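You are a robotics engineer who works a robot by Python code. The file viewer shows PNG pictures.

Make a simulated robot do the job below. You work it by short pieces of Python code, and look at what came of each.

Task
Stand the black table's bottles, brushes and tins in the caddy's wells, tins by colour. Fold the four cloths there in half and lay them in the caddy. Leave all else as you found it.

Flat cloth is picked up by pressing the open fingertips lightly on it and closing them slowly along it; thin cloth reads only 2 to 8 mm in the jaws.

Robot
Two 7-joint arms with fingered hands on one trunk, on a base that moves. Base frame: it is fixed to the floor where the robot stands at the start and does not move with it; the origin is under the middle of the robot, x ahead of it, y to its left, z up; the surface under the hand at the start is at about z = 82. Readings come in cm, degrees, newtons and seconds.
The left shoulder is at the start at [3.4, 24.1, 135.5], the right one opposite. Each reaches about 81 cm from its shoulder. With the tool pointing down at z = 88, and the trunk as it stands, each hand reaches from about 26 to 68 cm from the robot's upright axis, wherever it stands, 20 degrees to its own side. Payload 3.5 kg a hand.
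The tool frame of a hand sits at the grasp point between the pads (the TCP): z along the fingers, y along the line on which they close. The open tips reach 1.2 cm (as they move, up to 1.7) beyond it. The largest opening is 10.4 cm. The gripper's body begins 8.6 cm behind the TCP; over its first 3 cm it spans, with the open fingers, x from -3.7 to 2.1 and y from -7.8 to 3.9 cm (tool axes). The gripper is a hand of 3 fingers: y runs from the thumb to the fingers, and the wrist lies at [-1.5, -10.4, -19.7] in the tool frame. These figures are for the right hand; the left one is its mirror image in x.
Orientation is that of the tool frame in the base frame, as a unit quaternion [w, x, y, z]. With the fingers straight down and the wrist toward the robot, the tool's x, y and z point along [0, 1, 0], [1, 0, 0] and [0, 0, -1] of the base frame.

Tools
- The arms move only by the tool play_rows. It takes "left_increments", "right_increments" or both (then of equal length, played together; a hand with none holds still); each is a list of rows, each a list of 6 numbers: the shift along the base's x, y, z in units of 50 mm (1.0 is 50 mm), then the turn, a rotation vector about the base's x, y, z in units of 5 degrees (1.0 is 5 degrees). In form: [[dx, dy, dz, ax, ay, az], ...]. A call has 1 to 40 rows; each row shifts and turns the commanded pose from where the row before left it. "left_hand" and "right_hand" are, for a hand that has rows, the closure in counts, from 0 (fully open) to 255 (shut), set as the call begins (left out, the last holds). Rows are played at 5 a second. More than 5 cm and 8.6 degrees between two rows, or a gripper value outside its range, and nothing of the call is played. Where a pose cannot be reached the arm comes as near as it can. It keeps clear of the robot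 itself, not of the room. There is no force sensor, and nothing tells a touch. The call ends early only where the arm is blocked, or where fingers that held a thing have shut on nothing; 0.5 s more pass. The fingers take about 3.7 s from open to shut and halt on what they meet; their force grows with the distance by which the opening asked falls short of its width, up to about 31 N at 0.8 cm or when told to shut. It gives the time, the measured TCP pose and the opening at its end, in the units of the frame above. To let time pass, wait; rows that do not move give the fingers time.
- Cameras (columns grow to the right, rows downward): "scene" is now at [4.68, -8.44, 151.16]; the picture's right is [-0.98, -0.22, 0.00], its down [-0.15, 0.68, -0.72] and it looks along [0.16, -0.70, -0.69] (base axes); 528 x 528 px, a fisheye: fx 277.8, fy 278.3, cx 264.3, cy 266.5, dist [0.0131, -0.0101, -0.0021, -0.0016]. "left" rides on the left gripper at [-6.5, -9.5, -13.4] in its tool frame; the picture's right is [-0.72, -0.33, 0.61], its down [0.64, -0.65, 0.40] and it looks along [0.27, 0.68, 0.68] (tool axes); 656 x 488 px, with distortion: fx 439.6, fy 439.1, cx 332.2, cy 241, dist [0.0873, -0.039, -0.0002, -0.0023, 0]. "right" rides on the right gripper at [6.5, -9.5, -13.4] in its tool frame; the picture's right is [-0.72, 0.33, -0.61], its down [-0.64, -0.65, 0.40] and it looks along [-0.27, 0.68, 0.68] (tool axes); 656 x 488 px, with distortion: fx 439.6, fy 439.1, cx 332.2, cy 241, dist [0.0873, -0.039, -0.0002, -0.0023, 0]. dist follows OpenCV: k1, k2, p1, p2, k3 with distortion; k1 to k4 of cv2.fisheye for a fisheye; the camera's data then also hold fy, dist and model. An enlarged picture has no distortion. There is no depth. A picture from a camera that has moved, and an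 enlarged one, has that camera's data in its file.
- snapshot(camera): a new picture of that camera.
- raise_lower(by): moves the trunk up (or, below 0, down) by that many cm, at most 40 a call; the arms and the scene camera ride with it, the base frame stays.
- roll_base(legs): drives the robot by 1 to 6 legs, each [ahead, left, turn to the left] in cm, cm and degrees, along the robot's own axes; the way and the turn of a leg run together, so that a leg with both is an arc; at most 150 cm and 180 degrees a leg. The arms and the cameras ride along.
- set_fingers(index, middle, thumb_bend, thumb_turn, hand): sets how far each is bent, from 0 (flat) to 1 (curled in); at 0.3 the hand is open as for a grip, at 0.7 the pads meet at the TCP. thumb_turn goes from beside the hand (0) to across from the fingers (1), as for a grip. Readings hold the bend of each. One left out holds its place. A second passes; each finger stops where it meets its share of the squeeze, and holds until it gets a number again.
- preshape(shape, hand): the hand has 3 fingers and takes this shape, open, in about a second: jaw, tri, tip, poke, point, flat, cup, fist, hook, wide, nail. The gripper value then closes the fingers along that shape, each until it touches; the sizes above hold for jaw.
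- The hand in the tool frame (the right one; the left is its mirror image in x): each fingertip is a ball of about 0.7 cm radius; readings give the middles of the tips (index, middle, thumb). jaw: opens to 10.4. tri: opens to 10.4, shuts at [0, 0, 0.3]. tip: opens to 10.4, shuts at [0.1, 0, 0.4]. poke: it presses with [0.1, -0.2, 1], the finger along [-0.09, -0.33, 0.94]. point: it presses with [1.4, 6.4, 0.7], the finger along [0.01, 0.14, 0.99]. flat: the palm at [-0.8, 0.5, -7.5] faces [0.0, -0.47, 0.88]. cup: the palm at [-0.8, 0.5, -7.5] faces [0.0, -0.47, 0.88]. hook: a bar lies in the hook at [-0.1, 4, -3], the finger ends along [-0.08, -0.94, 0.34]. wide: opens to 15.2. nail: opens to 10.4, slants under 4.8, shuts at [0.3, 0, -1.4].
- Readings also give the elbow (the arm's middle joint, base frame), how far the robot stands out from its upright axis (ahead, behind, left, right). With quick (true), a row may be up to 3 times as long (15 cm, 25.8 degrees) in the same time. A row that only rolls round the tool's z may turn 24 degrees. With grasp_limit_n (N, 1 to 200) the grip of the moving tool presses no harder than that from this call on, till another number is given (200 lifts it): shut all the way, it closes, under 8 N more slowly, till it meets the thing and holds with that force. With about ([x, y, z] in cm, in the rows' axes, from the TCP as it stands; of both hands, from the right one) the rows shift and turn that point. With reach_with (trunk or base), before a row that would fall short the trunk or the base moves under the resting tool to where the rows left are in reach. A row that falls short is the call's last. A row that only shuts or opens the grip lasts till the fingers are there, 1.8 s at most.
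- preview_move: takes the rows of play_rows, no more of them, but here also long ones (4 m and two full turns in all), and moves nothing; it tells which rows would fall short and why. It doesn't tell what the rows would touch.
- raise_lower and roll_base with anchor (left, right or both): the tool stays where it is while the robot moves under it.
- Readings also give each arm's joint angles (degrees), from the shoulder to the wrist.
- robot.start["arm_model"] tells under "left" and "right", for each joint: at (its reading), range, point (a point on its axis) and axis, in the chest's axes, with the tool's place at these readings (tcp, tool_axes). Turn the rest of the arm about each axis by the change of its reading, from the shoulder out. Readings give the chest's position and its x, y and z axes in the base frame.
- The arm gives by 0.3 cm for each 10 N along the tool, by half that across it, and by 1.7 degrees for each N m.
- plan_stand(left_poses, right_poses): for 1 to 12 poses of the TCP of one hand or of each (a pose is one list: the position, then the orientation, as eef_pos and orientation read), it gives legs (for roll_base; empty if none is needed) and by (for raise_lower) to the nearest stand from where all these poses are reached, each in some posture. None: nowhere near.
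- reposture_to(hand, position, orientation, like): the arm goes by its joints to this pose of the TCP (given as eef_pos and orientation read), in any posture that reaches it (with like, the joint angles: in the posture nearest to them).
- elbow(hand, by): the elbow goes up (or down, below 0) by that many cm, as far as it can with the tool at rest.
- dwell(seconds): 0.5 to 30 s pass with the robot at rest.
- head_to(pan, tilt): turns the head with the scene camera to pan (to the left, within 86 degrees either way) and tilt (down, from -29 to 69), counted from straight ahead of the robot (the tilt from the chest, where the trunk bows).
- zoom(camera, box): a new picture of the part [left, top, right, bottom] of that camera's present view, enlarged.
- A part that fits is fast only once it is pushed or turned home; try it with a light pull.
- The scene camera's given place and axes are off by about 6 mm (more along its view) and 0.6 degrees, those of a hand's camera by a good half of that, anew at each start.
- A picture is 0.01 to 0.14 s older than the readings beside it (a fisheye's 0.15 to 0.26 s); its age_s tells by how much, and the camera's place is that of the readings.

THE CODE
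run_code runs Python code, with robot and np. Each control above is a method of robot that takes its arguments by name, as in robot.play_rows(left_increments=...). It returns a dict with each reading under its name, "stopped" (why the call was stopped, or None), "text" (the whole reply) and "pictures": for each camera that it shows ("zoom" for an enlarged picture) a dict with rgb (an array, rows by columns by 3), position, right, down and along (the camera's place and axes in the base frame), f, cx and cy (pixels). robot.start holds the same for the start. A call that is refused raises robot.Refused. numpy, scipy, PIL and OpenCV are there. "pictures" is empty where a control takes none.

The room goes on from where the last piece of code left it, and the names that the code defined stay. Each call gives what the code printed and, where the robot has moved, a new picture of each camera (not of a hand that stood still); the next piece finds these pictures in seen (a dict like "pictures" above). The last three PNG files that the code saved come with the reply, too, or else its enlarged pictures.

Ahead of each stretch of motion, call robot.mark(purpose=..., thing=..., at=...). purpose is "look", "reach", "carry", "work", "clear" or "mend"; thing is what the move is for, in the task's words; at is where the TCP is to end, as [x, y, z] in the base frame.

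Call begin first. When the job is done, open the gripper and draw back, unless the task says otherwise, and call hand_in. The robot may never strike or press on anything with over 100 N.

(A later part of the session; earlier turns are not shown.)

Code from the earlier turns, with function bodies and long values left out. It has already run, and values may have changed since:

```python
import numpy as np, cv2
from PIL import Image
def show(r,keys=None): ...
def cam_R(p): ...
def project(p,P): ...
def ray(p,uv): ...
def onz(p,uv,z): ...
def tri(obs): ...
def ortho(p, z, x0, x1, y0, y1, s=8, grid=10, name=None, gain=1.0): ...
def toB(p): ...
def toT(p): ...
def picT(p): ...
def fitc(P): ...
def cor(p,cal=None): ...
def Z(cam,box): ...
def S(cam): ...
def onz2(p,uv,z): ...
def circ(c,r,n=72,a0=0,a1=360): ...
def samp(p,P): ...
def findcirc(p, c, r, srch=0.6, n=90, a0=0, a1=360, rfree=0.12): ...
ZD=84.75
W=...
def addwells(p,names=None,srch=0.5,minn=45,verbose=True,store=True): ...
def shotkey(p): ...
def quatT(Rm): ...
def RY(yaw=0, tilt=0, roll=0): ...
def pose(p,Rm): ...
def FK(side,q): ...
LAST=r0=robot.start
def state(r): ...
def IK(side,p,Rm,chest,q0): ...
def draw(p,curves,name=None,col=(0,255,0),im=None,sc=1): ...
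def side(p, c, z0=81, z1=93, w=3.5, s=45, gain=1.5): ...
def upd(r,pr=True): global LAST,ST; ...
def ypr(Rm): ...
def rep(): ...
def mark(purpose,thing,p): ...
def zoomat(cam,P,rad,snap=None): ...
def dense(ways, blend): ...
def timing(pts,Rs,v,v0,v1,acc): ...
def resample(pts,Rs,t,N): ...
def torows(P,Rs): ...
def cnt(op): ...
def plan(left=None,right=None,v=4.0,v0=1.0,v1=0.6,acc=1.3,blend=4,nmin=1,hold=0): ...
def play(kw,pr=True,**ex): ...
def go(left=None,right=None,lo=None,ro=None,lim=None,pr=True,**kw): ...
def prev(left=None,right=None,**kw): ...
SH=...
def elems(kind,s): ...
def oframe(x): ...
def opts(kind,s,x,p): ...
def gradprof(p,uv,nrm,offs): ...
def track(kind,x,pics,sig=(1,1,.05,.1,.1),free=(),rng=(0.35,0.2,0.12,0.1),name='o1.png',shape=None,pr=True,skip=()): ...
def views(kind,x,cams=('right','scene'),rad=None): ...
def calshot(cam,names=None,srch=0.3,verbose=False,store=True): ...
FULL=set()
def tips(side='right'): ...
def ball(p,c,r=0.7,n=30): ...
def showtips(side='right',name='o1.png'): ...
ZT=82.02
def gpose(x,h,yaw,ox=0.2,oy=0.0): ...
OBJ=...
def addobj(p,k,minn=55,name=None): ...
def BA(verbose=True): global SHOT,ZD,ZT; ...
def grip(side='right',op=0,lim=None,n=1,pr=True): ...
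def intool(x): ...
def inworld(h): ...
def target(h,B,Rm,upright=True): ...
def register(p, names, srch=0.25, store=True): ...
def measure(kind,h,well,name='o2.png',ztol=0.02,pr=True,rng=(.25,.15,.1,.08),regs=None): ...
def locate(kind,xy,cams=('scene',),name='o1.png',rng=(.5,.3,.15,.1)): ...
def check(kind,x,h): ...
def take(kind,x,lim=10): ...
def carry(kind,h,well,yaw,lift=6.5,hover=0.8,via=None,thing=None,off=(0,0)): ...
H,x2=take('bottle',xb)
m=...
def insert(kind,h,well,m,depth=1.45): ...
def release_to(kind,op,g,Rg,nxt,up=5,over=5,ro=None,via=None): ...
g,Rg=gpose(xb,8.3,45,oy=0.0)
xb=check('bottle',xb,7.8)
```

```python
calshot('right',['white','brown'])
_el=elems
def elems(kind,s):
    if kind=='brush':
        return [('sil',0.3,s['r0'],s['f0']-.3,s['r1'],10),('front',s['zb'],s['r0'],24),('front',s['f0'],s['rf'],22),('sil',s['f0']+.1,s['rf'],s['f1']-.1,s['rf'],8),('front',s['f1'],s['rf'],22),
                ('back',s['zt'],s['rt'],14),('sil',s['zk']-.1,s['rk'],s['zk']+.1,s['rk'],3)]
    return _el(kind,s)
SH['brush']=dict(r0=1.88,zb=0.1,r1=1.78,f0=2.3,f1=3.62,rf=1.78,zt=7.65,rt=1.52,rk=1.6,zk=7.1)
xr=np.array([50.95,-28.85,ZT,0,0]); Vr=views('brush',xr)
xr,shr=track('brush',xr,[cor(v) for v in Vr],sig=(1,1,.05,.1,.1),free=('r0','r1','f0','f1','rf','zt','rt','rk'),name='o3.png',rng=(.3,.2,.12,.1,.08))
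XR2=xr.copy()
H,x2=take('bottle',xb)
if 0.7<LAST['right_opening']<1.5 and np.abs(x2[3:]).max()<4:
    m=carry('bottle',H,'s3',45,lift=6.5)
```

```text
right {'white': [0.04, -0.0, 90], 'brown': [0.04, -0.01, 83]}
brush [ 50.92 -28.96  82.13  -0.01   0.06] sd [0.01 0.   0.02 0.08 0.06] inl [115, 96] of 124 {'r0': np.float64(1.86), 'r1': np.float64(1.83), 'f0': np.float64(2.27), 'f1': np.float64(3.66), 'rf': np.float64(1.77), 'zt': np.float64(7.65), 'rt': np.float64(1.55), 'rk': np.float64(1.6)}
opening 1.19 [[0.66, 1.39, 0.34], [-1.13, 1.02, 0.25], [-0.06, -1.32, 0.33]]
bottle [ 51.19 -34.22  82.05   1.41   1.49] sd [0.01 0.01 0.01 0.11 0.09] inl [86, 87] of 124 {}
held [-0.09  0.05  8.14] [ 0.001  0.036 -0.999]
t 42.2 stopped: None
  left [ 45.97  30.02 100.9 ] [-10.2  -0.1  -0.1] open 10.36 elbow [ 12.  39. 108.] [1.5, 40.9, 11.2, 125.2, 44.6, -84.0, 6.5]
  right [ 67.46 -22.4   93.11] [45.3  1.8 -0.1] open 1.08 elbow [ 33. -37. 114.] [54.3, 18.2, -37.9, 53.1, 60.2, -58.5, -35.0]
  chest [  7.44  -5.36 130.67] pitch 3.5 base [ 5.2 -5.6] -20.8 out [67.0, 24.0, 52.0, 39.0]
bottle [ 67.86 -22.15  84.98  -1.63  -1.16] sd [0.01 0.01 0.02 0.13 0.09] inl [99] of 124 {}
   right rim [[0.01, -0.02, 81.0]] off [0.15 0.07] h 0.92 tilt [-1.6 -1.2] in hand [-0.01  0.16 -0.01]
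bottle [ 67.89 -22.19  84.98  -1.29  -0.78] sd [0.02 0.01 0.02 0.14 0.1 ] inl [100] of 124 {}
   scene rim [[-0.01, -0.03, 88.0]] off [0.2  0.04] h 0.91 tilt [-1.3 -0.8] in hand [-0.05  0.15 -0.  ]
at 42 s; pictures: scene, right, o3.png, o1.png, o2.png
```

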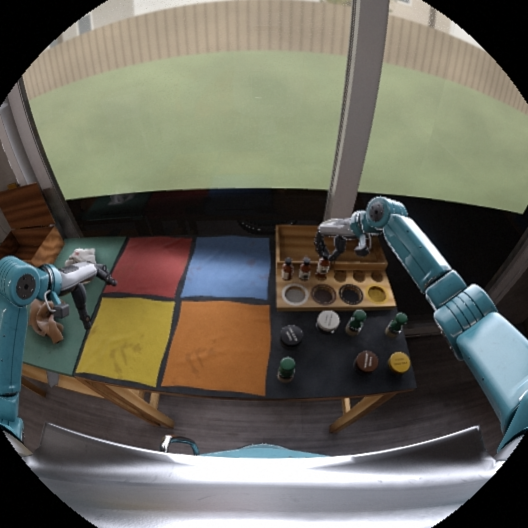

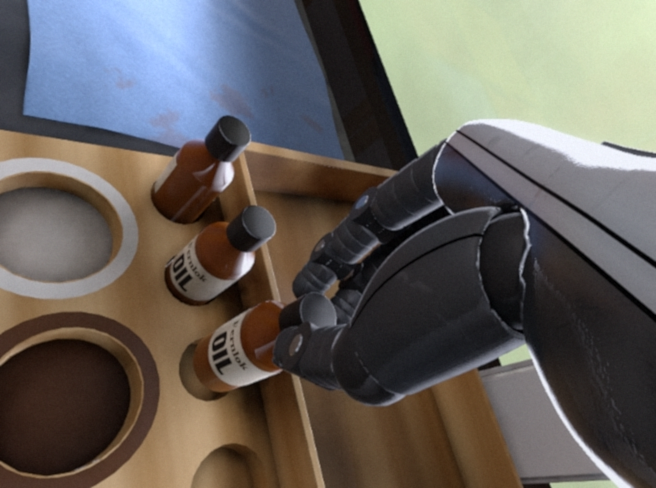

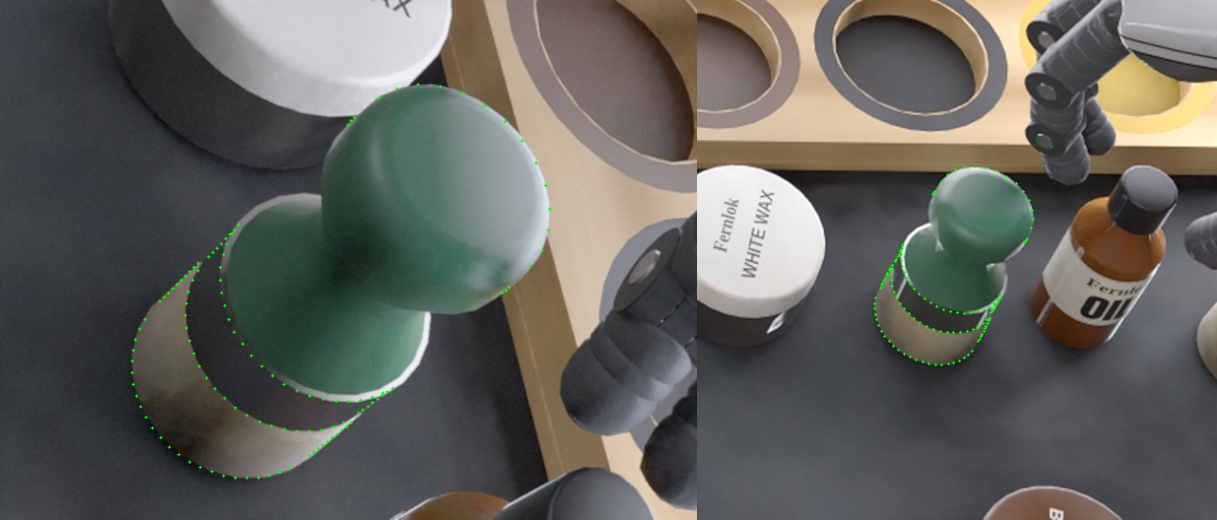

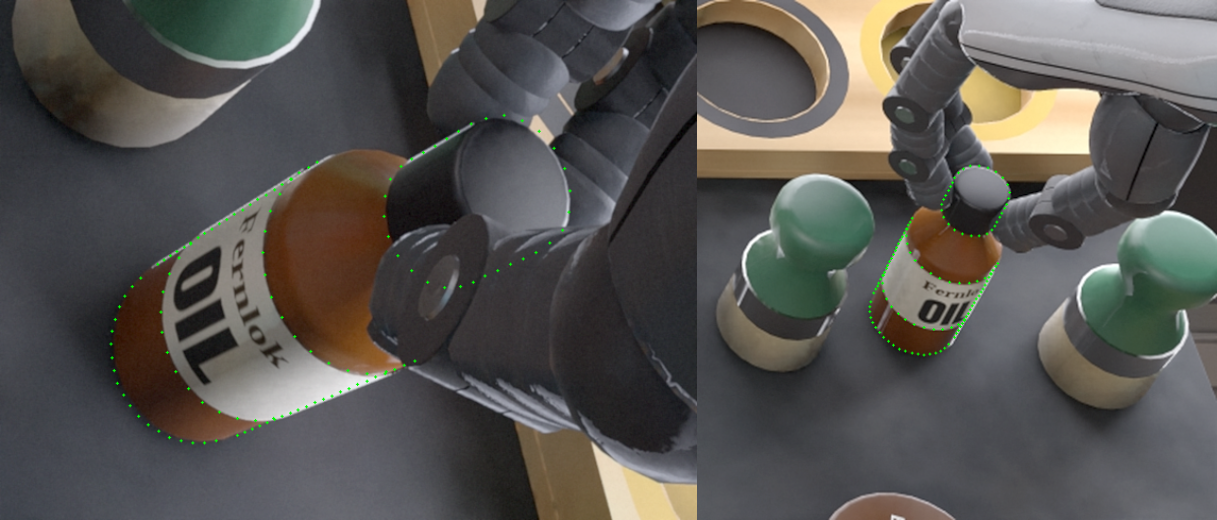

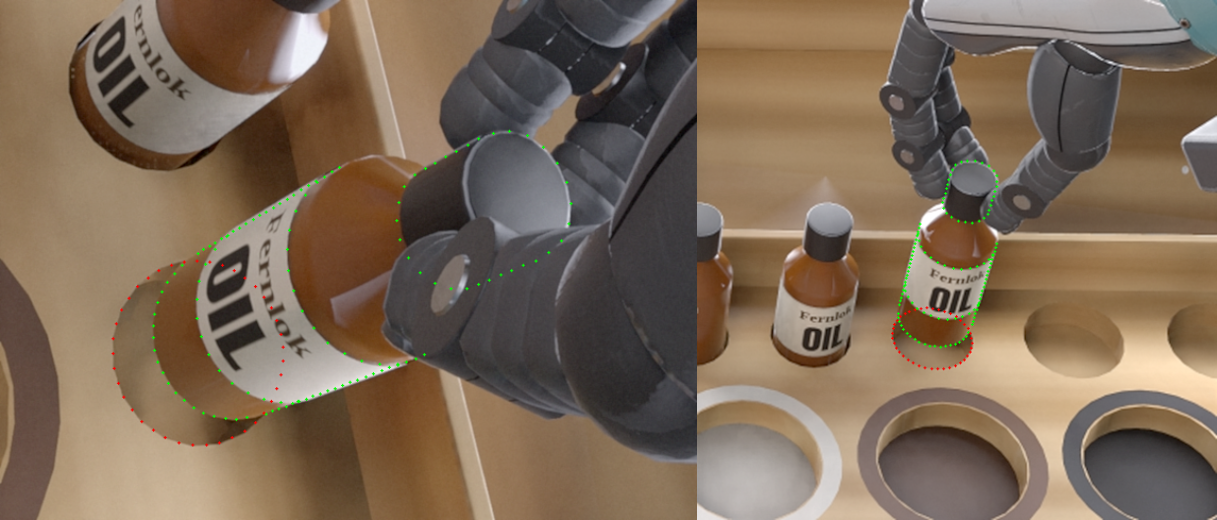

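```python
H=intool(np.r_[67.87,-22.17,84.98,-1.5,-1.0])
def insert(kind,h,well,m,depth=1.45):
    off=m[:,:2].mean(0); hh=m[:,2].mean(); p,Rm=ST['right']
    go(right=[p+[-off[0],-off[1],-(hh-0.4)],p+[-off[0],-off[1],-(hh+depth)]],v=0.55,v0=.35,v1=.3,blend=.15,hold=2,pr=False)
    x=inworld(h); V=views(kind,x,rad=4.2 if kind=='tin' else 2.9)
    xx,_=track(kind,x,[cor(V[0])],sig=(.5,.5,.02,2,2),name=None,rng=(.25,.15,.1,.08),skip=(1,) if kind!='tin' else (0,1))
    print('z',np.round(ST['right'][0],2),'asked',round(p[2]-hh-depth,2),'shift in hand',np.round(intool(xx)[0]-h[0],2),'off',np.round(xx[:3]-[W[well][0],W[well][1],ZD],2),'open',LAST['right_opening'])
    ims=[]
    for v in V:
        g=cor(v); g['rgb']=(255*(g['rgb']/255.)**0.7).astype(np.uint8)
        im=draw(g,[opts(kind,SH[kind],x,g)[0]]); ims.append(cv2.resize(im,(int(im.shape[1]*520/im.shape[0]),520)))
    Image.fromarray(np.hstack(ims)).save('o2.png')
e=insert('bottle',H,'s3',m)
SH['brush']={k:(v+0.15 if k in('zb','f0','f1','zt','zk') else v) for k,v in shr.items()}
xb=locate('brush',XR2[:2])
```

```text
bottle [ 67.65 -22.19  82.65  -1.27  -0.99] sd [0.02 0.01 0.02 0.21 0.12] inl [80] of 124 {}
z [ 67.27 -22.43  90.77] asked 90.74 shift in hand [ 0.03 -0.02 -0.01] off [-0.05  0.01 -1.41] open 1.08
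brush [ 50.93 -28.98  81.94  -0.     0.01] sd [0.01 0.01 0.02 0.05 0.05] inl [109] of 124 {}
at 44 s; pictures: scene, right, o2.png, o1.png
```

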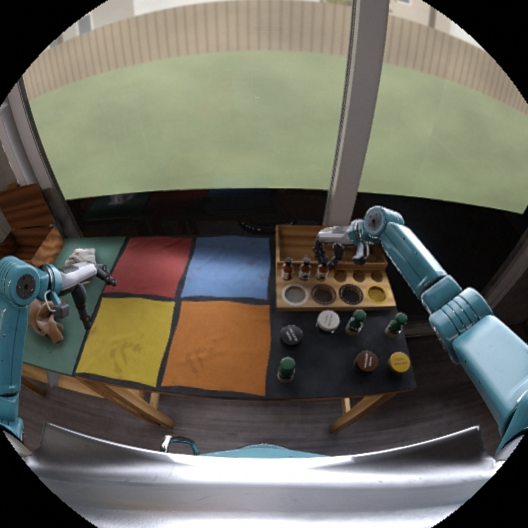

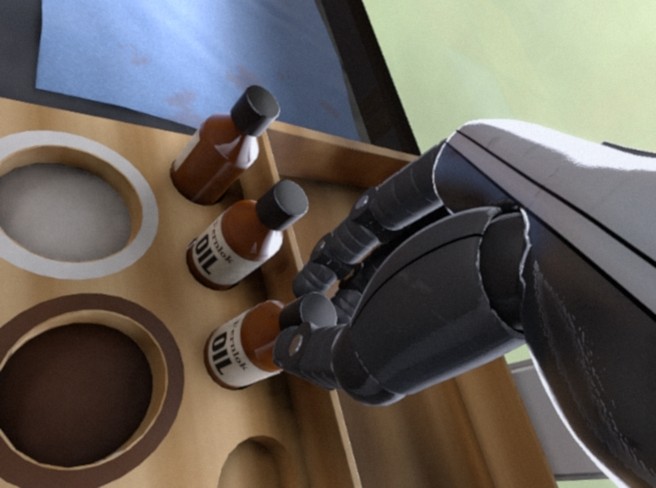

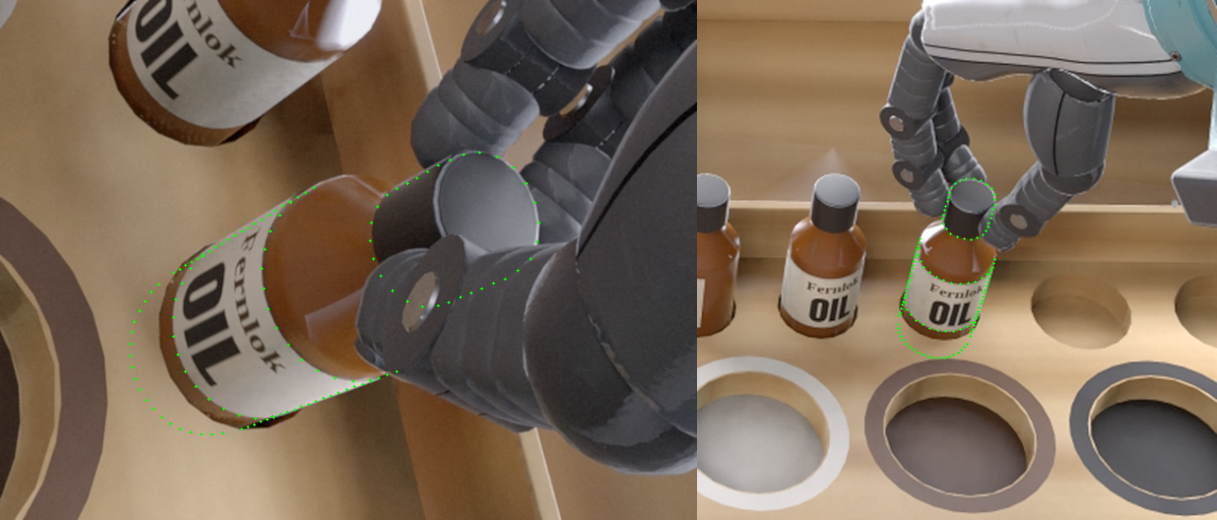

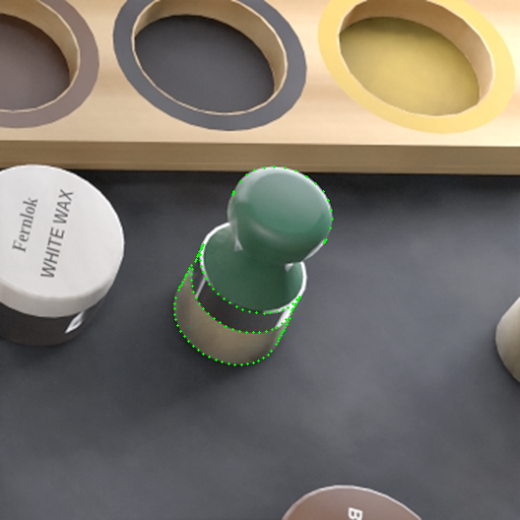

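```python
FULL.add('s3')
g,Rg=gpose(xb,7.65,35,oy=0.0)
release_to('bottle',3.4,g,Rg,'brush',ro=4.8,over=5.5)
xb=check('brush',xb,7.25)
print(LAST['right_fingertips'])
```

```text
t 47.6 stopped: None
  left [ 45.97  30.02 100.9 ] [-10.2  -0.1  -0.1] open 10.36 elbow [ 12.  39. 108.] [1.5, 40.9, 11.2, 125.2, 44.6, -84.0, 6.5]
  right [ 50.83 -28.76  89.54] [34.9  0.4  0. ] open 4.48 elbow [ 18. -49. 109.] [20.2, 43.4, -31.4, 103.6, 47.7, -56.7, -3.5]
  chest [  7.44  -5.35 130.67] pitch 3.5 base [ 5.2 -5.6] -20.8 out [52.0, 24.0, 52.0, 51.0]
brush [ 50.94 -28.99  81.93   0.01   0.05] sd [0.01 0.01 0.02 0.08 0.07] inl [102, 105] of 124 {}
in tool [-0.25 -0.04  0.36]
[[0.59, 3.1, 0.34], [-1.06, 3.05, 0.39], [0.04, -3.2, 0.3]]
at 48 s; pictures: scene, right, o2.png
```

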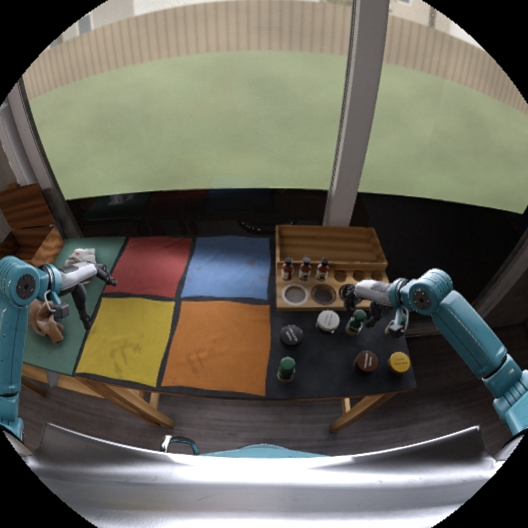

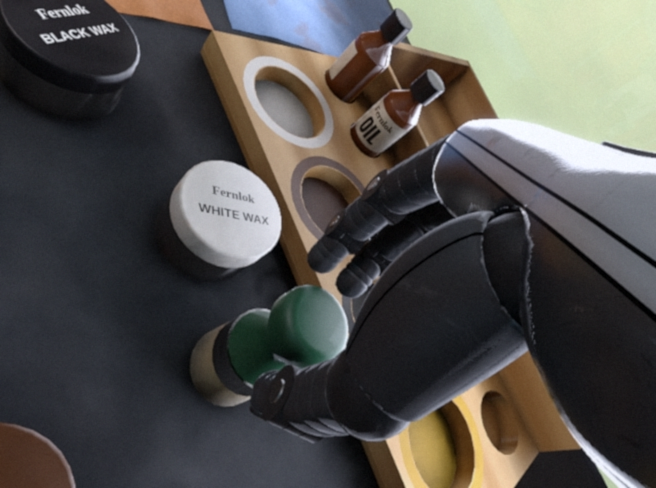

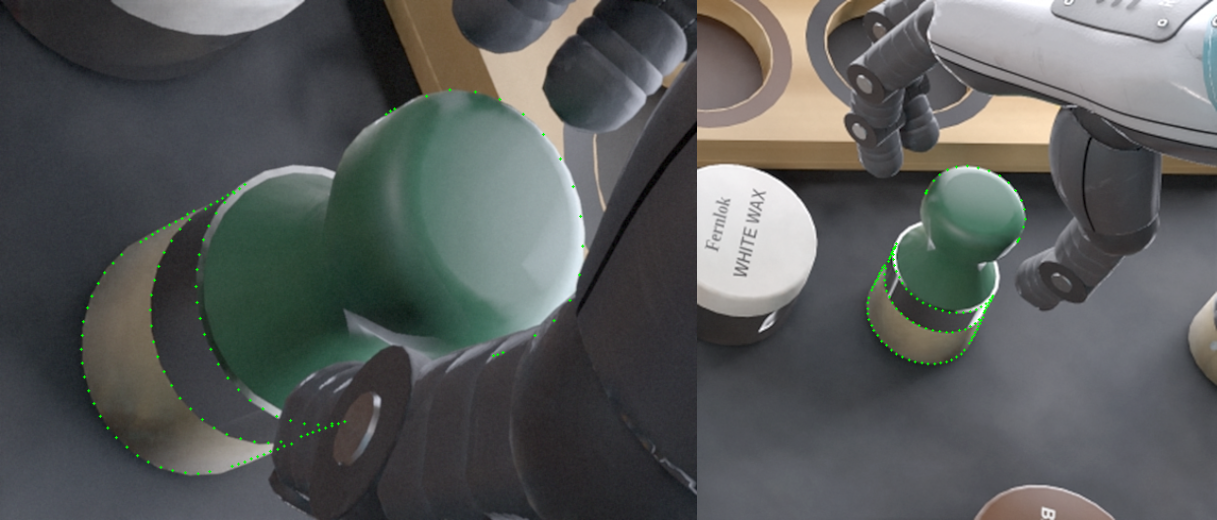

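```python
H,x2=take('brush',xb)
if 2.3<LAST['right_opening']<3.4 and np.abs(x2[3:]).max()<4:
    m=carry('brush',H,'b1',35,lift=5.5)
```

```text
opening 2.48 [[0.64, 1.94, 0.42], [-1.14, 2.03, 0.42], [0.05, -1.95, 0.3]]
brush [ 51.06 -29.03  82.     0.94   1.31] sd [0.01 0.01 0.02 0.13 0.1 ] inl [106, 103] of 124 {}
held [-0.36 -0.02  7.54] [ 0.01   0.034 -0.999]
t 51.5 stopped: None
  left [ 45.97  30.02 100.9 ] [-10.2  -0.1  -0.1] open 10.36 elbow [ 12.  39. 108.] [1.5, 40.9, 11.2, 125.2, 44.6, -84.0, 6.5]
  right [ 67.28 -27.92  92.51] [35.   1.6  0.7] open 2.34 elbow [ 32. -40. 113.] [50.7, 23.6, -34.9, 57.4, 56.9, -57.1, -26.6]
  chest [  7.44  -5.36 130.67] pitch 3.5 base [ 5.2 -5.6] -20.8 out [68.0, 24.0, 52.0, 42.0]
brush [ 67.71 -28.04  84.98  -0.59  -0.2 ] sd [0.01 0.01 0.02 0.18 0.11] inl [102] of 124 {}
   right rim [[0.04, -0.02, 71.0]] off [ 0.06 -0.02] h 0.92 tilt [-0.6 -0.2] in hand [-0.09  0.09 -0.01]
brush [ 67.71 -28.08  84.97  -0.12   0.33] sd [0.02 0.01 0.02 0.19 0.12] inl [108] of 124 {}
   scene rim [[0.0, -0.03, 74.0]] off [ 0.09 -0.05] h 0.91 tilt [-0.1  0.3] in hand [-0.11  0.06 -0.  ]
at 52 s; pictures: scene, right, o1.png, o2.png
```

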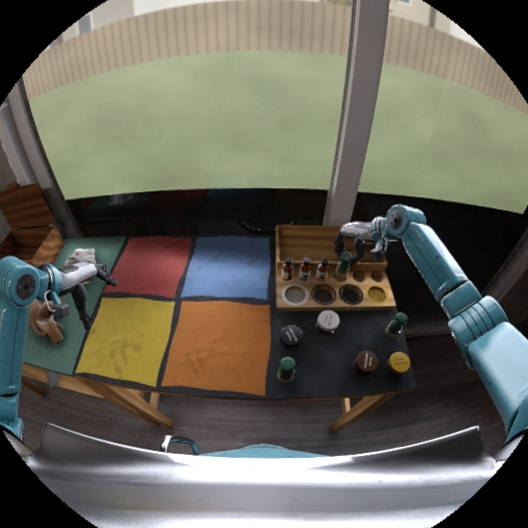

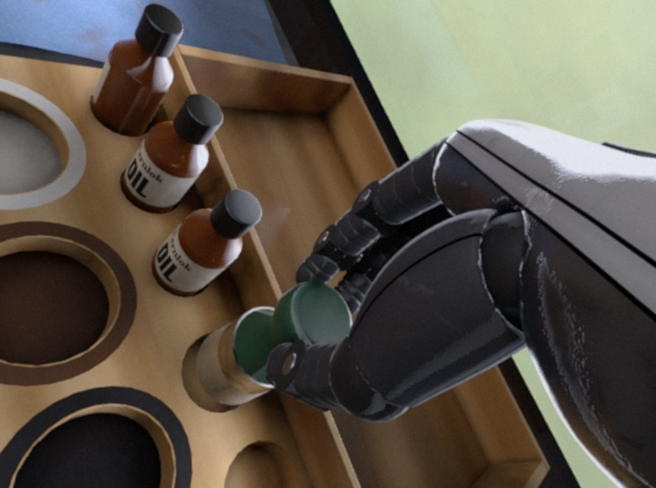

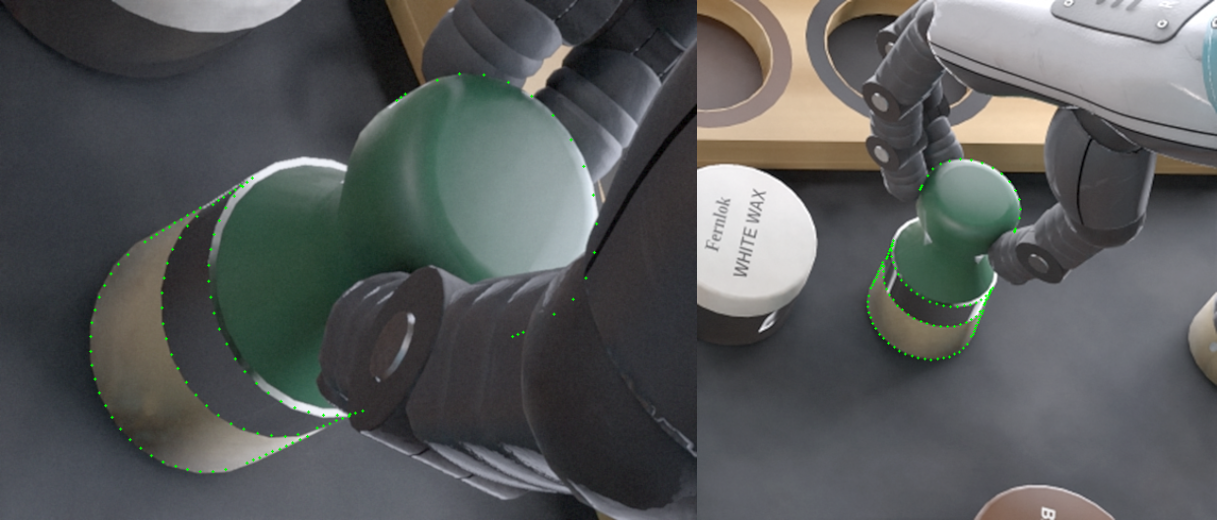

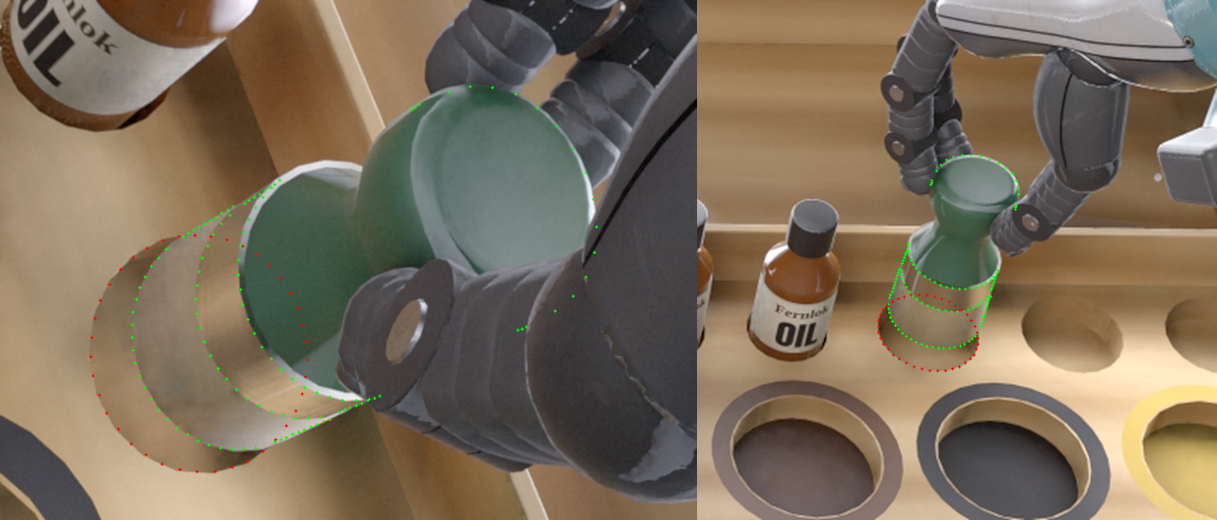

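```python
H=intool(np.r_[67.71,-28.06,84.98,-0.35,0.0])
insert('brush',H,'b1',m)
xb=locate('brush',[39.15,-10.6])
```

```text
brush [ 67.55 -28.    82.63  -0.02  -0.12] sd [0.02 0.01 0.02 0.33 0.14] inl [77] of 124 {}
z [ 67.16 -27.86  90.16] asked 90.15 shift in hand [ 0.03 -0.01  0.  ] off [-0.07  0.   -1.43] open 2.34
brush [ 39.13 -10.64  81.94   0.01   0.01] sd [0.01 0.01 0.02 0.05 0.05] inl [114] of 124 {}
at 53 s; pictures: scene, right, o2.png, o1.png
```

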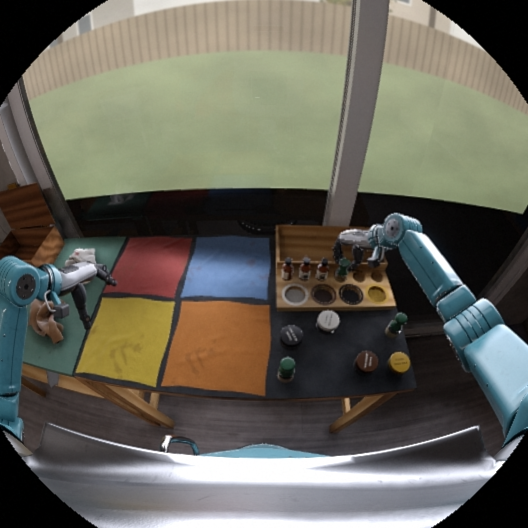

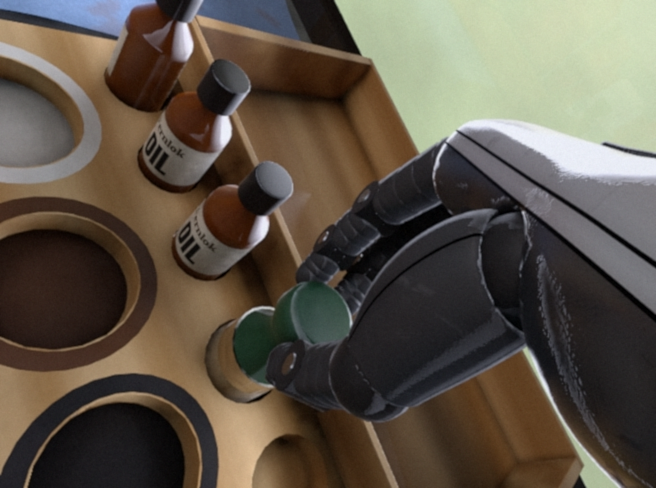

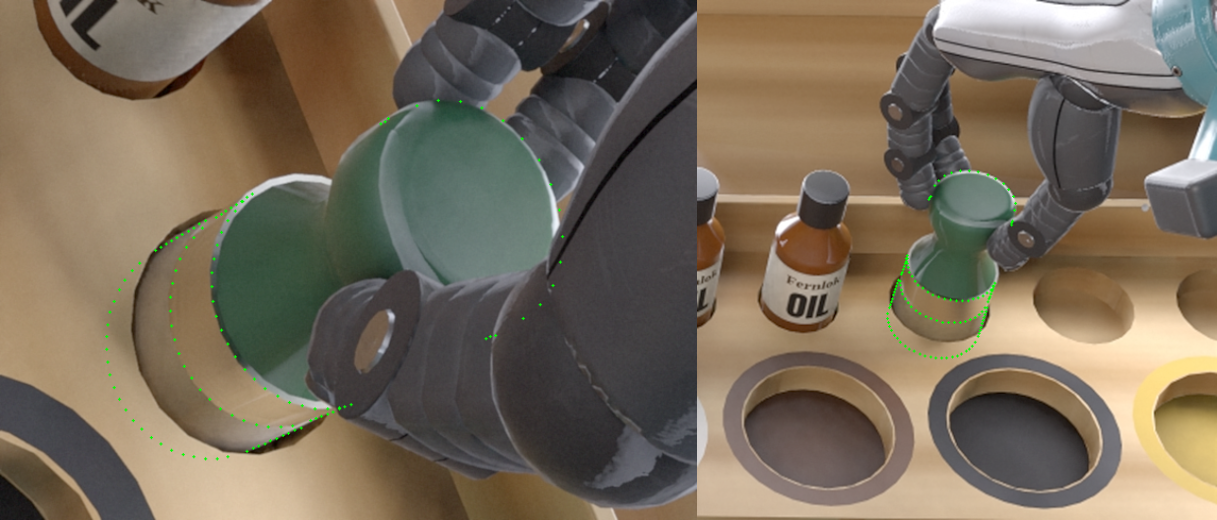

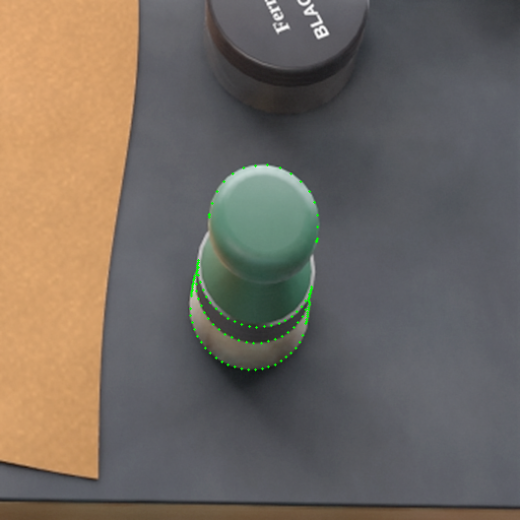

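```python
FULL.add('b1')
g,Rg=gpose(xb,7.65,45,oy=0.0)
release_to('brush',4.8,g,Rg,'brush',over=5.5)
xb=check('brush',xb,7.25)
```

```text
t 57.7 stopped: None
  left [ 45.97  30.02 100.9 ] [-10.2  -0.1  -0.1] open 10.36 elbow [ 12.  39. 108.] [1.6, 40.9, 11.2, 125.3, 44.7, -84.1, 6.5]
  right [ 39.02 -10.51  89.55] [44.8  0.3 -0.3] open 4.72 elbow [ 18. -42. 104.] [17.5, 29.1, -51.7, 122.2, 19.8, -69.5, 16.0]
  chest [  7.45  -5.36 130.59] pitch 3.5 base [ 5.2 -5.6] -20.8 out [48.0, 24.0, 52.0, 44.0]
brush [ 39.13 -10.66  81.85   0.07  -0.06] sd [0.01 0.01 0.02 0.08 0.07] inl [88, 108] of 124 {}
in tool [-0.18 -0.03  0.45]
at 58 s; pictures: scene, right, o2.png
```

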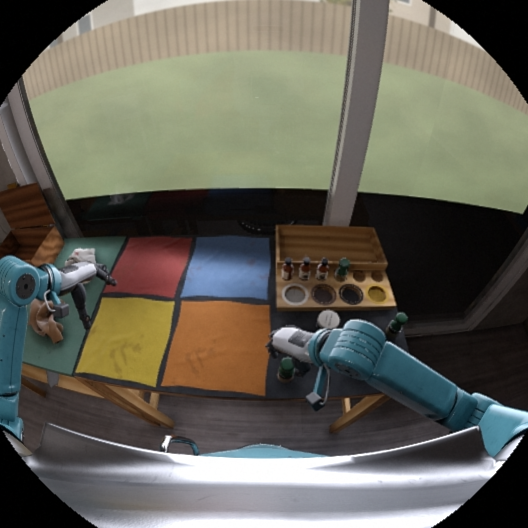

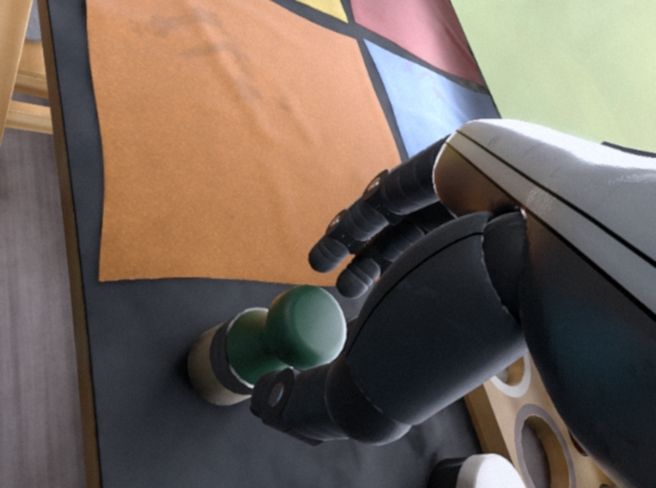

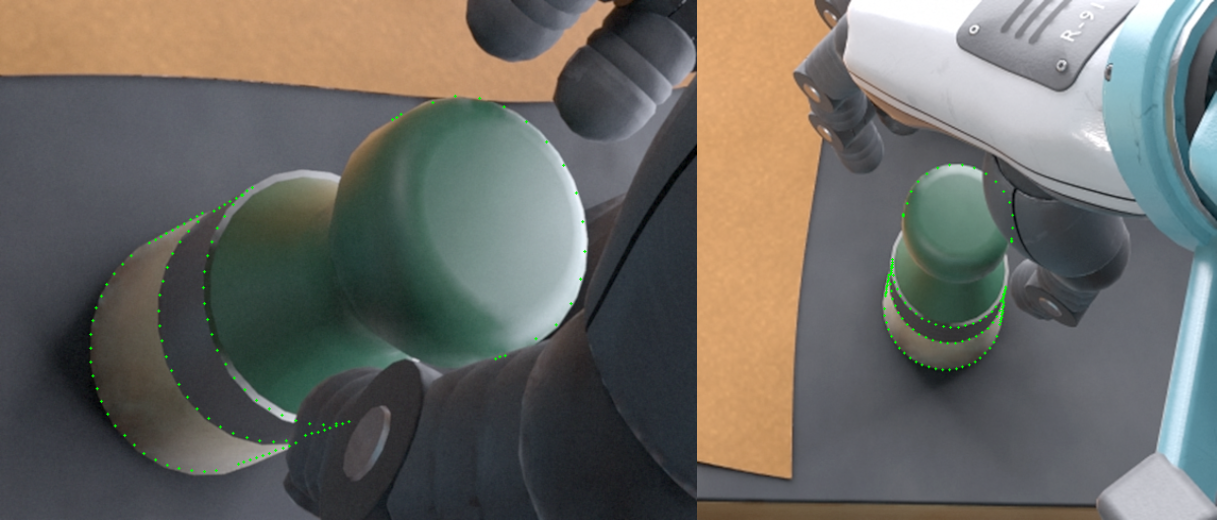

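```python
H,x2=take('brush',xb)
if 2.2<LAST['right_opening']<3.4 and np.abs(x2[3:]).max()<4:
    m=carry('brush',H,'b2',35,lift=6.5,via=[(np.array([59,-30.5,95.8]),RY(37))])
```

```text
opening 2.45 [[0.6, 1.76, 0.39], [-1.06, 1.76, 0.28], [-0.04, -2.3, 0.35]]
brush [ 39.17 -10.68  81.79   0.26   0.26] sd [0.01 0.01 0.02 0.12 0.1 ] inl [93, 97] of 124 {}
held [-0.16 -0.07  7.75] [-0.006  0.012 -1.   ]
t 63.5 stopped: None
  left [ 45.97  30.02 100.9 ] [-10.2  -0.1  -0.1] open 10.36 elbow [ 12.  39. 108.] [1.6, 40.9, 11.2, 125.3, 44.7, -84.1, 6.5]
  right [ 67.36 -33.75  92.64] [34.9  0.4 -0.3] open 2.27 elbow [ 32. -42. 114.] [52.4, 27.6, -33.8, 52.7, 62.0, -58.1, -34.4]
  chest [  7.45  -5.36 130.59] pitch 3.5 base [ 5.2 -5.6] -20.8 out [68.0, 24.0, 52.0, 44.0]
brush [ 67.27 -33.86  84.92   1.65  -0.14] sd [0.01 0.01 0.02 0.18 0.13] inl [105] of 124 {}
   right rim [[0.05, -0.0, 64.0]] off [-0.33  0.05] h 0.85 tilt [ 1.6 -0.1] in hand [ 0.16 -0.12 -0.02]
brush [ 67.3  -33.86  84.9    1.77  -0.8 ] sd [0.02 0.01 0.02 0.21 0.15] inl [101] of 124 {}
   scene rim [[-0.02, -0.02, 67.0]] off [-0.23  0.05] h 0.84 tilt [ 1.8 -0.8] in hand [ 0.14 -0.1  -0.01]
at 64 s; pictures: scene, right, o1.png, o2.png
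```

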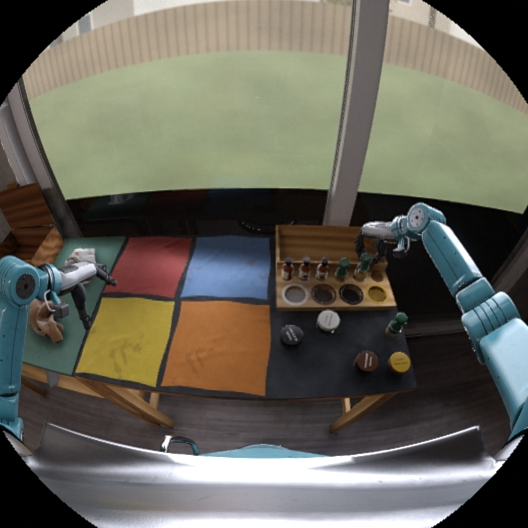

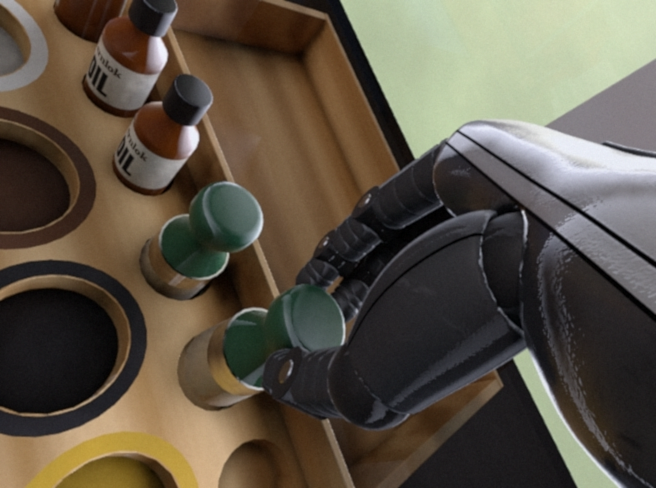

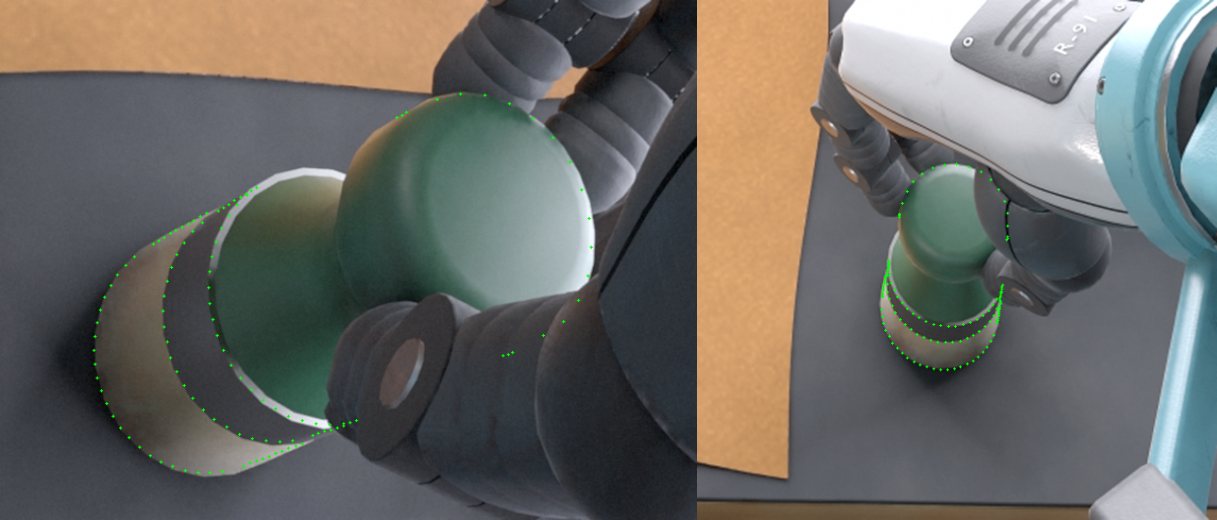

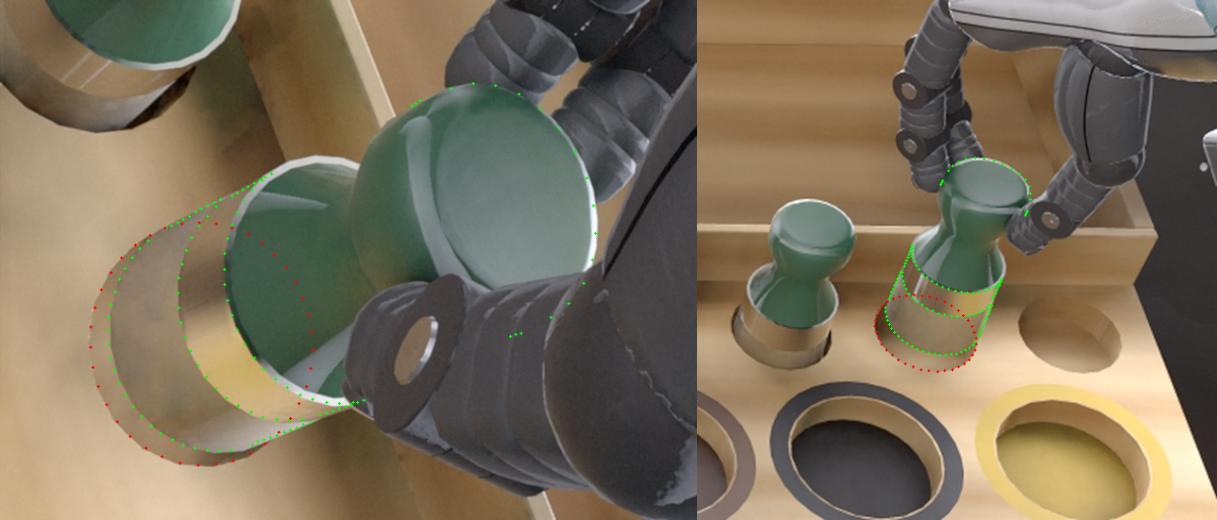

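```python
for kind,k in (('brush','b1'),('bottle','s3'),('bottle','s2')):
    for z0 in (ZD-1.5,ZD-1.9):
        x=np.array([W[k][0],W[k][1],z0,0,0]); V=views(kind,x)
        xx,_=track(kind,x,[cor(v) for v in V],sig=(.1,.1,.5,1,1),name='o1.png' if k=='b1' else None,rng=(.25,.15,.1,.08),skip=(1,),pr=False)
        print(k,np.round(xx[:3]-[W[k][0],W[k][1],ZD],2),np.round(xx[3:],1))
H=(H[0]-[0,0,0.13],H[1])
m=measure('brush',H,'b2')
```

```text
b1 [-0.06  0.03 -1.51] [0.4 0.3]
b1 [-0.06  0.03 -1.51] [0.3 0.3]
s3 [-0.06  0.01 -1.48] [ 0.2 -0. ]
s3 [-0.07  0.01 -1.47] [ 0.3 -0. ]
s2 [ 0.03 -0.03 -1.45] [0.2 0.3]
s2 [-0.04 -0.02 -2.08] [ 0.9 -0. ]
brush [ 67.23 -33.86  85.04   1.16  -0.09] sd [0.01 0.01 0.02 0.17 0.11] inl [106] of 124 {}
   right rim [[0.05, -0.0, 64.0]] off [-0.36  0.04] h 0.98 tilt [ 1.2 -0.1] in hand [ 0.17 -0.15 -0.02]
brush [ 67.19 -33.82  85.03   1.69  -0.58] sd [0.02 0.01 0.02 0.2  0.14] inl [106] of 124 {}
   scene rim [[-0.03, -0.02, 69.0]] off [-0.32  0.1 ] h 0.97 tilt [ 1.7 -0.6] in hand [ 0.24 -0.16 -0.01]
at 64 s; pictures: o1.png, o2.png
```

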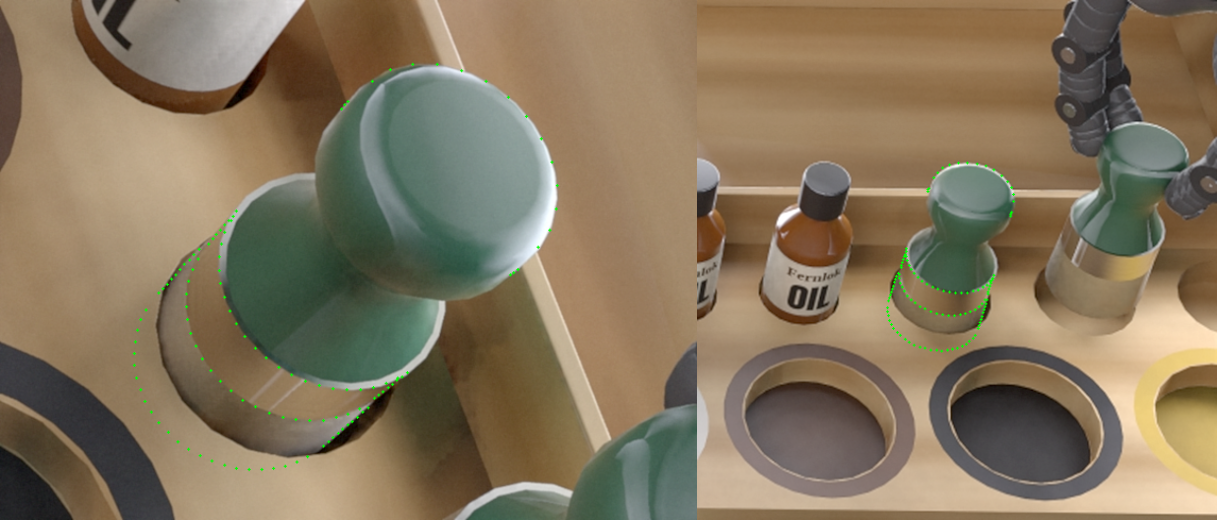

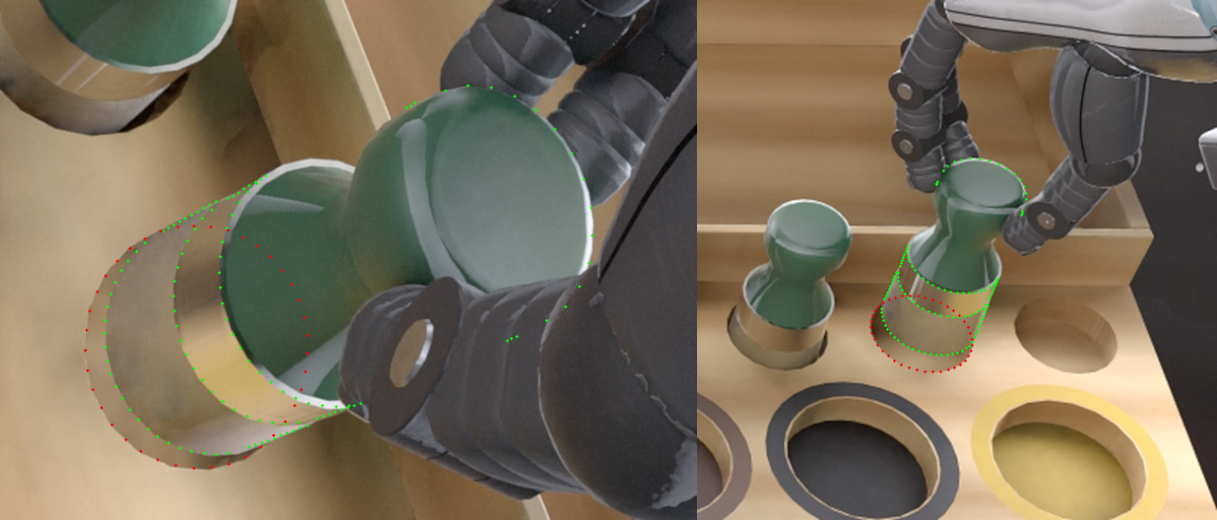

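```python
H=intool(np.r_[67.22,-33.85,85.04,1.3,-0.3])
insert('brush',H,'b2',m)
xb=locate('brush',[49.5,-40.2])
```

```text
brush [ 67.52 -33.94  82.66   1.94  -0.28] sd [0.02 0.01 0.02 0.35 0.14] inl [76] of 124 {}
z [ 67.72 -33.82  90.26] asked 90.22 shift in hand [ 0.02 -0.06  0.  ] off [-0.02 -0.04 -1.41] open 2.27
brush [ 49.52 -40.19  81.94  -0.     0.01] sd [0.01 0.01 0.02 0.05 0.05] inl [102] of 124 {}
at 65 s; pictures: scene, right, o2.png, o1.png
```

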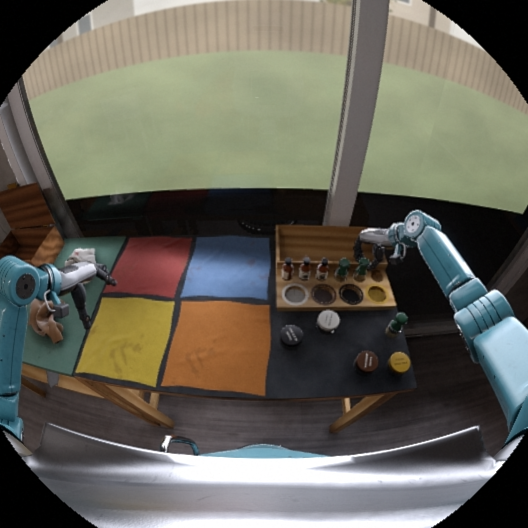

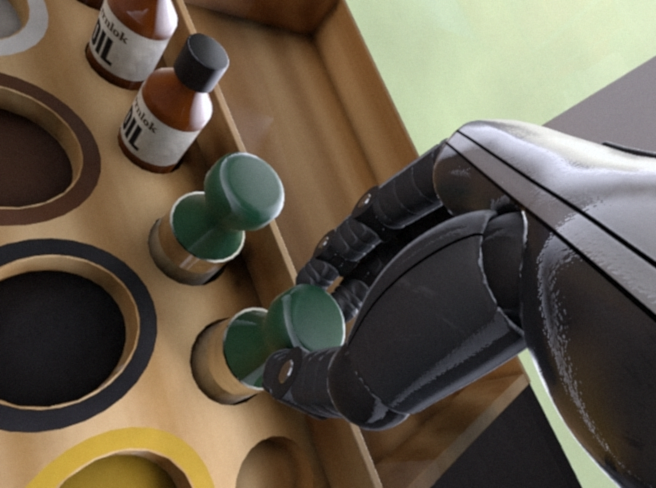

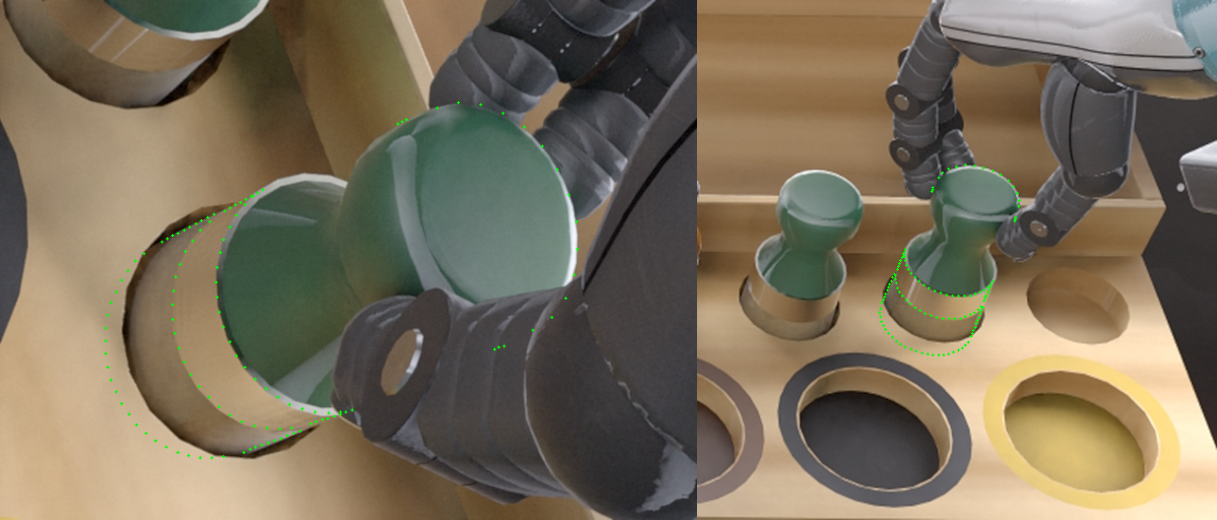

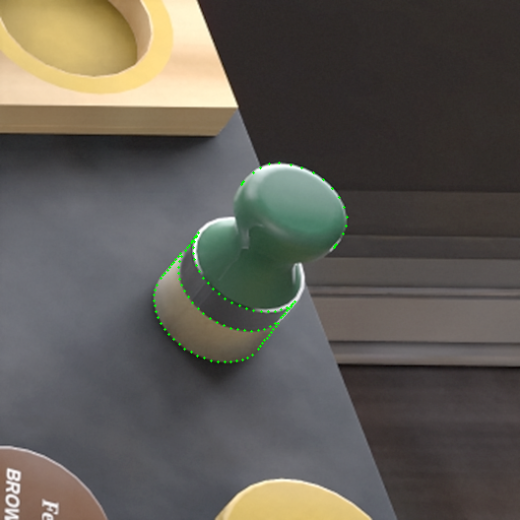

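```python
FULL.add('b2')
g,Rg=gpose(xb,7.65,27,oy=0.0)
release_to('brush',4.8,g,Rg,'brush',over=5.5)
xb=check('brush',xb,7.25)
```

```text
t 69.2 stopped: None
  left [ 45.98  30.02 100.9 ] [-10.2  -0.1  -0.1] open 10.36 elbow [ 12.  39. 108.] [1.6, 41.0, 11.3, 125.3, 44.7, -84.2, 6.6]
  right [ 49.44 -39.94  89.53] [27.4  0.3  0.1] open 4.69 elbow [ 14. -54. 113.] [11.1, 56.6, -22.6, 100.8, 60.1, -47.8, -8.3]
  chest [  7.47  -5.35 130.54] pitch 3.5 base [ 5.2 -5.6] -20.8 out [51.0, 24.0, 52.0, 56.0]
brush [ 49.52 -40.17  81.97   0.01   0.06] sd [0.01 0.01 0.01 0.08 0.07] inl [97, 92] of 124 {}
in tool [-0.25 -0.04  0.31]
at 69 s; pictures: scene, right, o2.png
```

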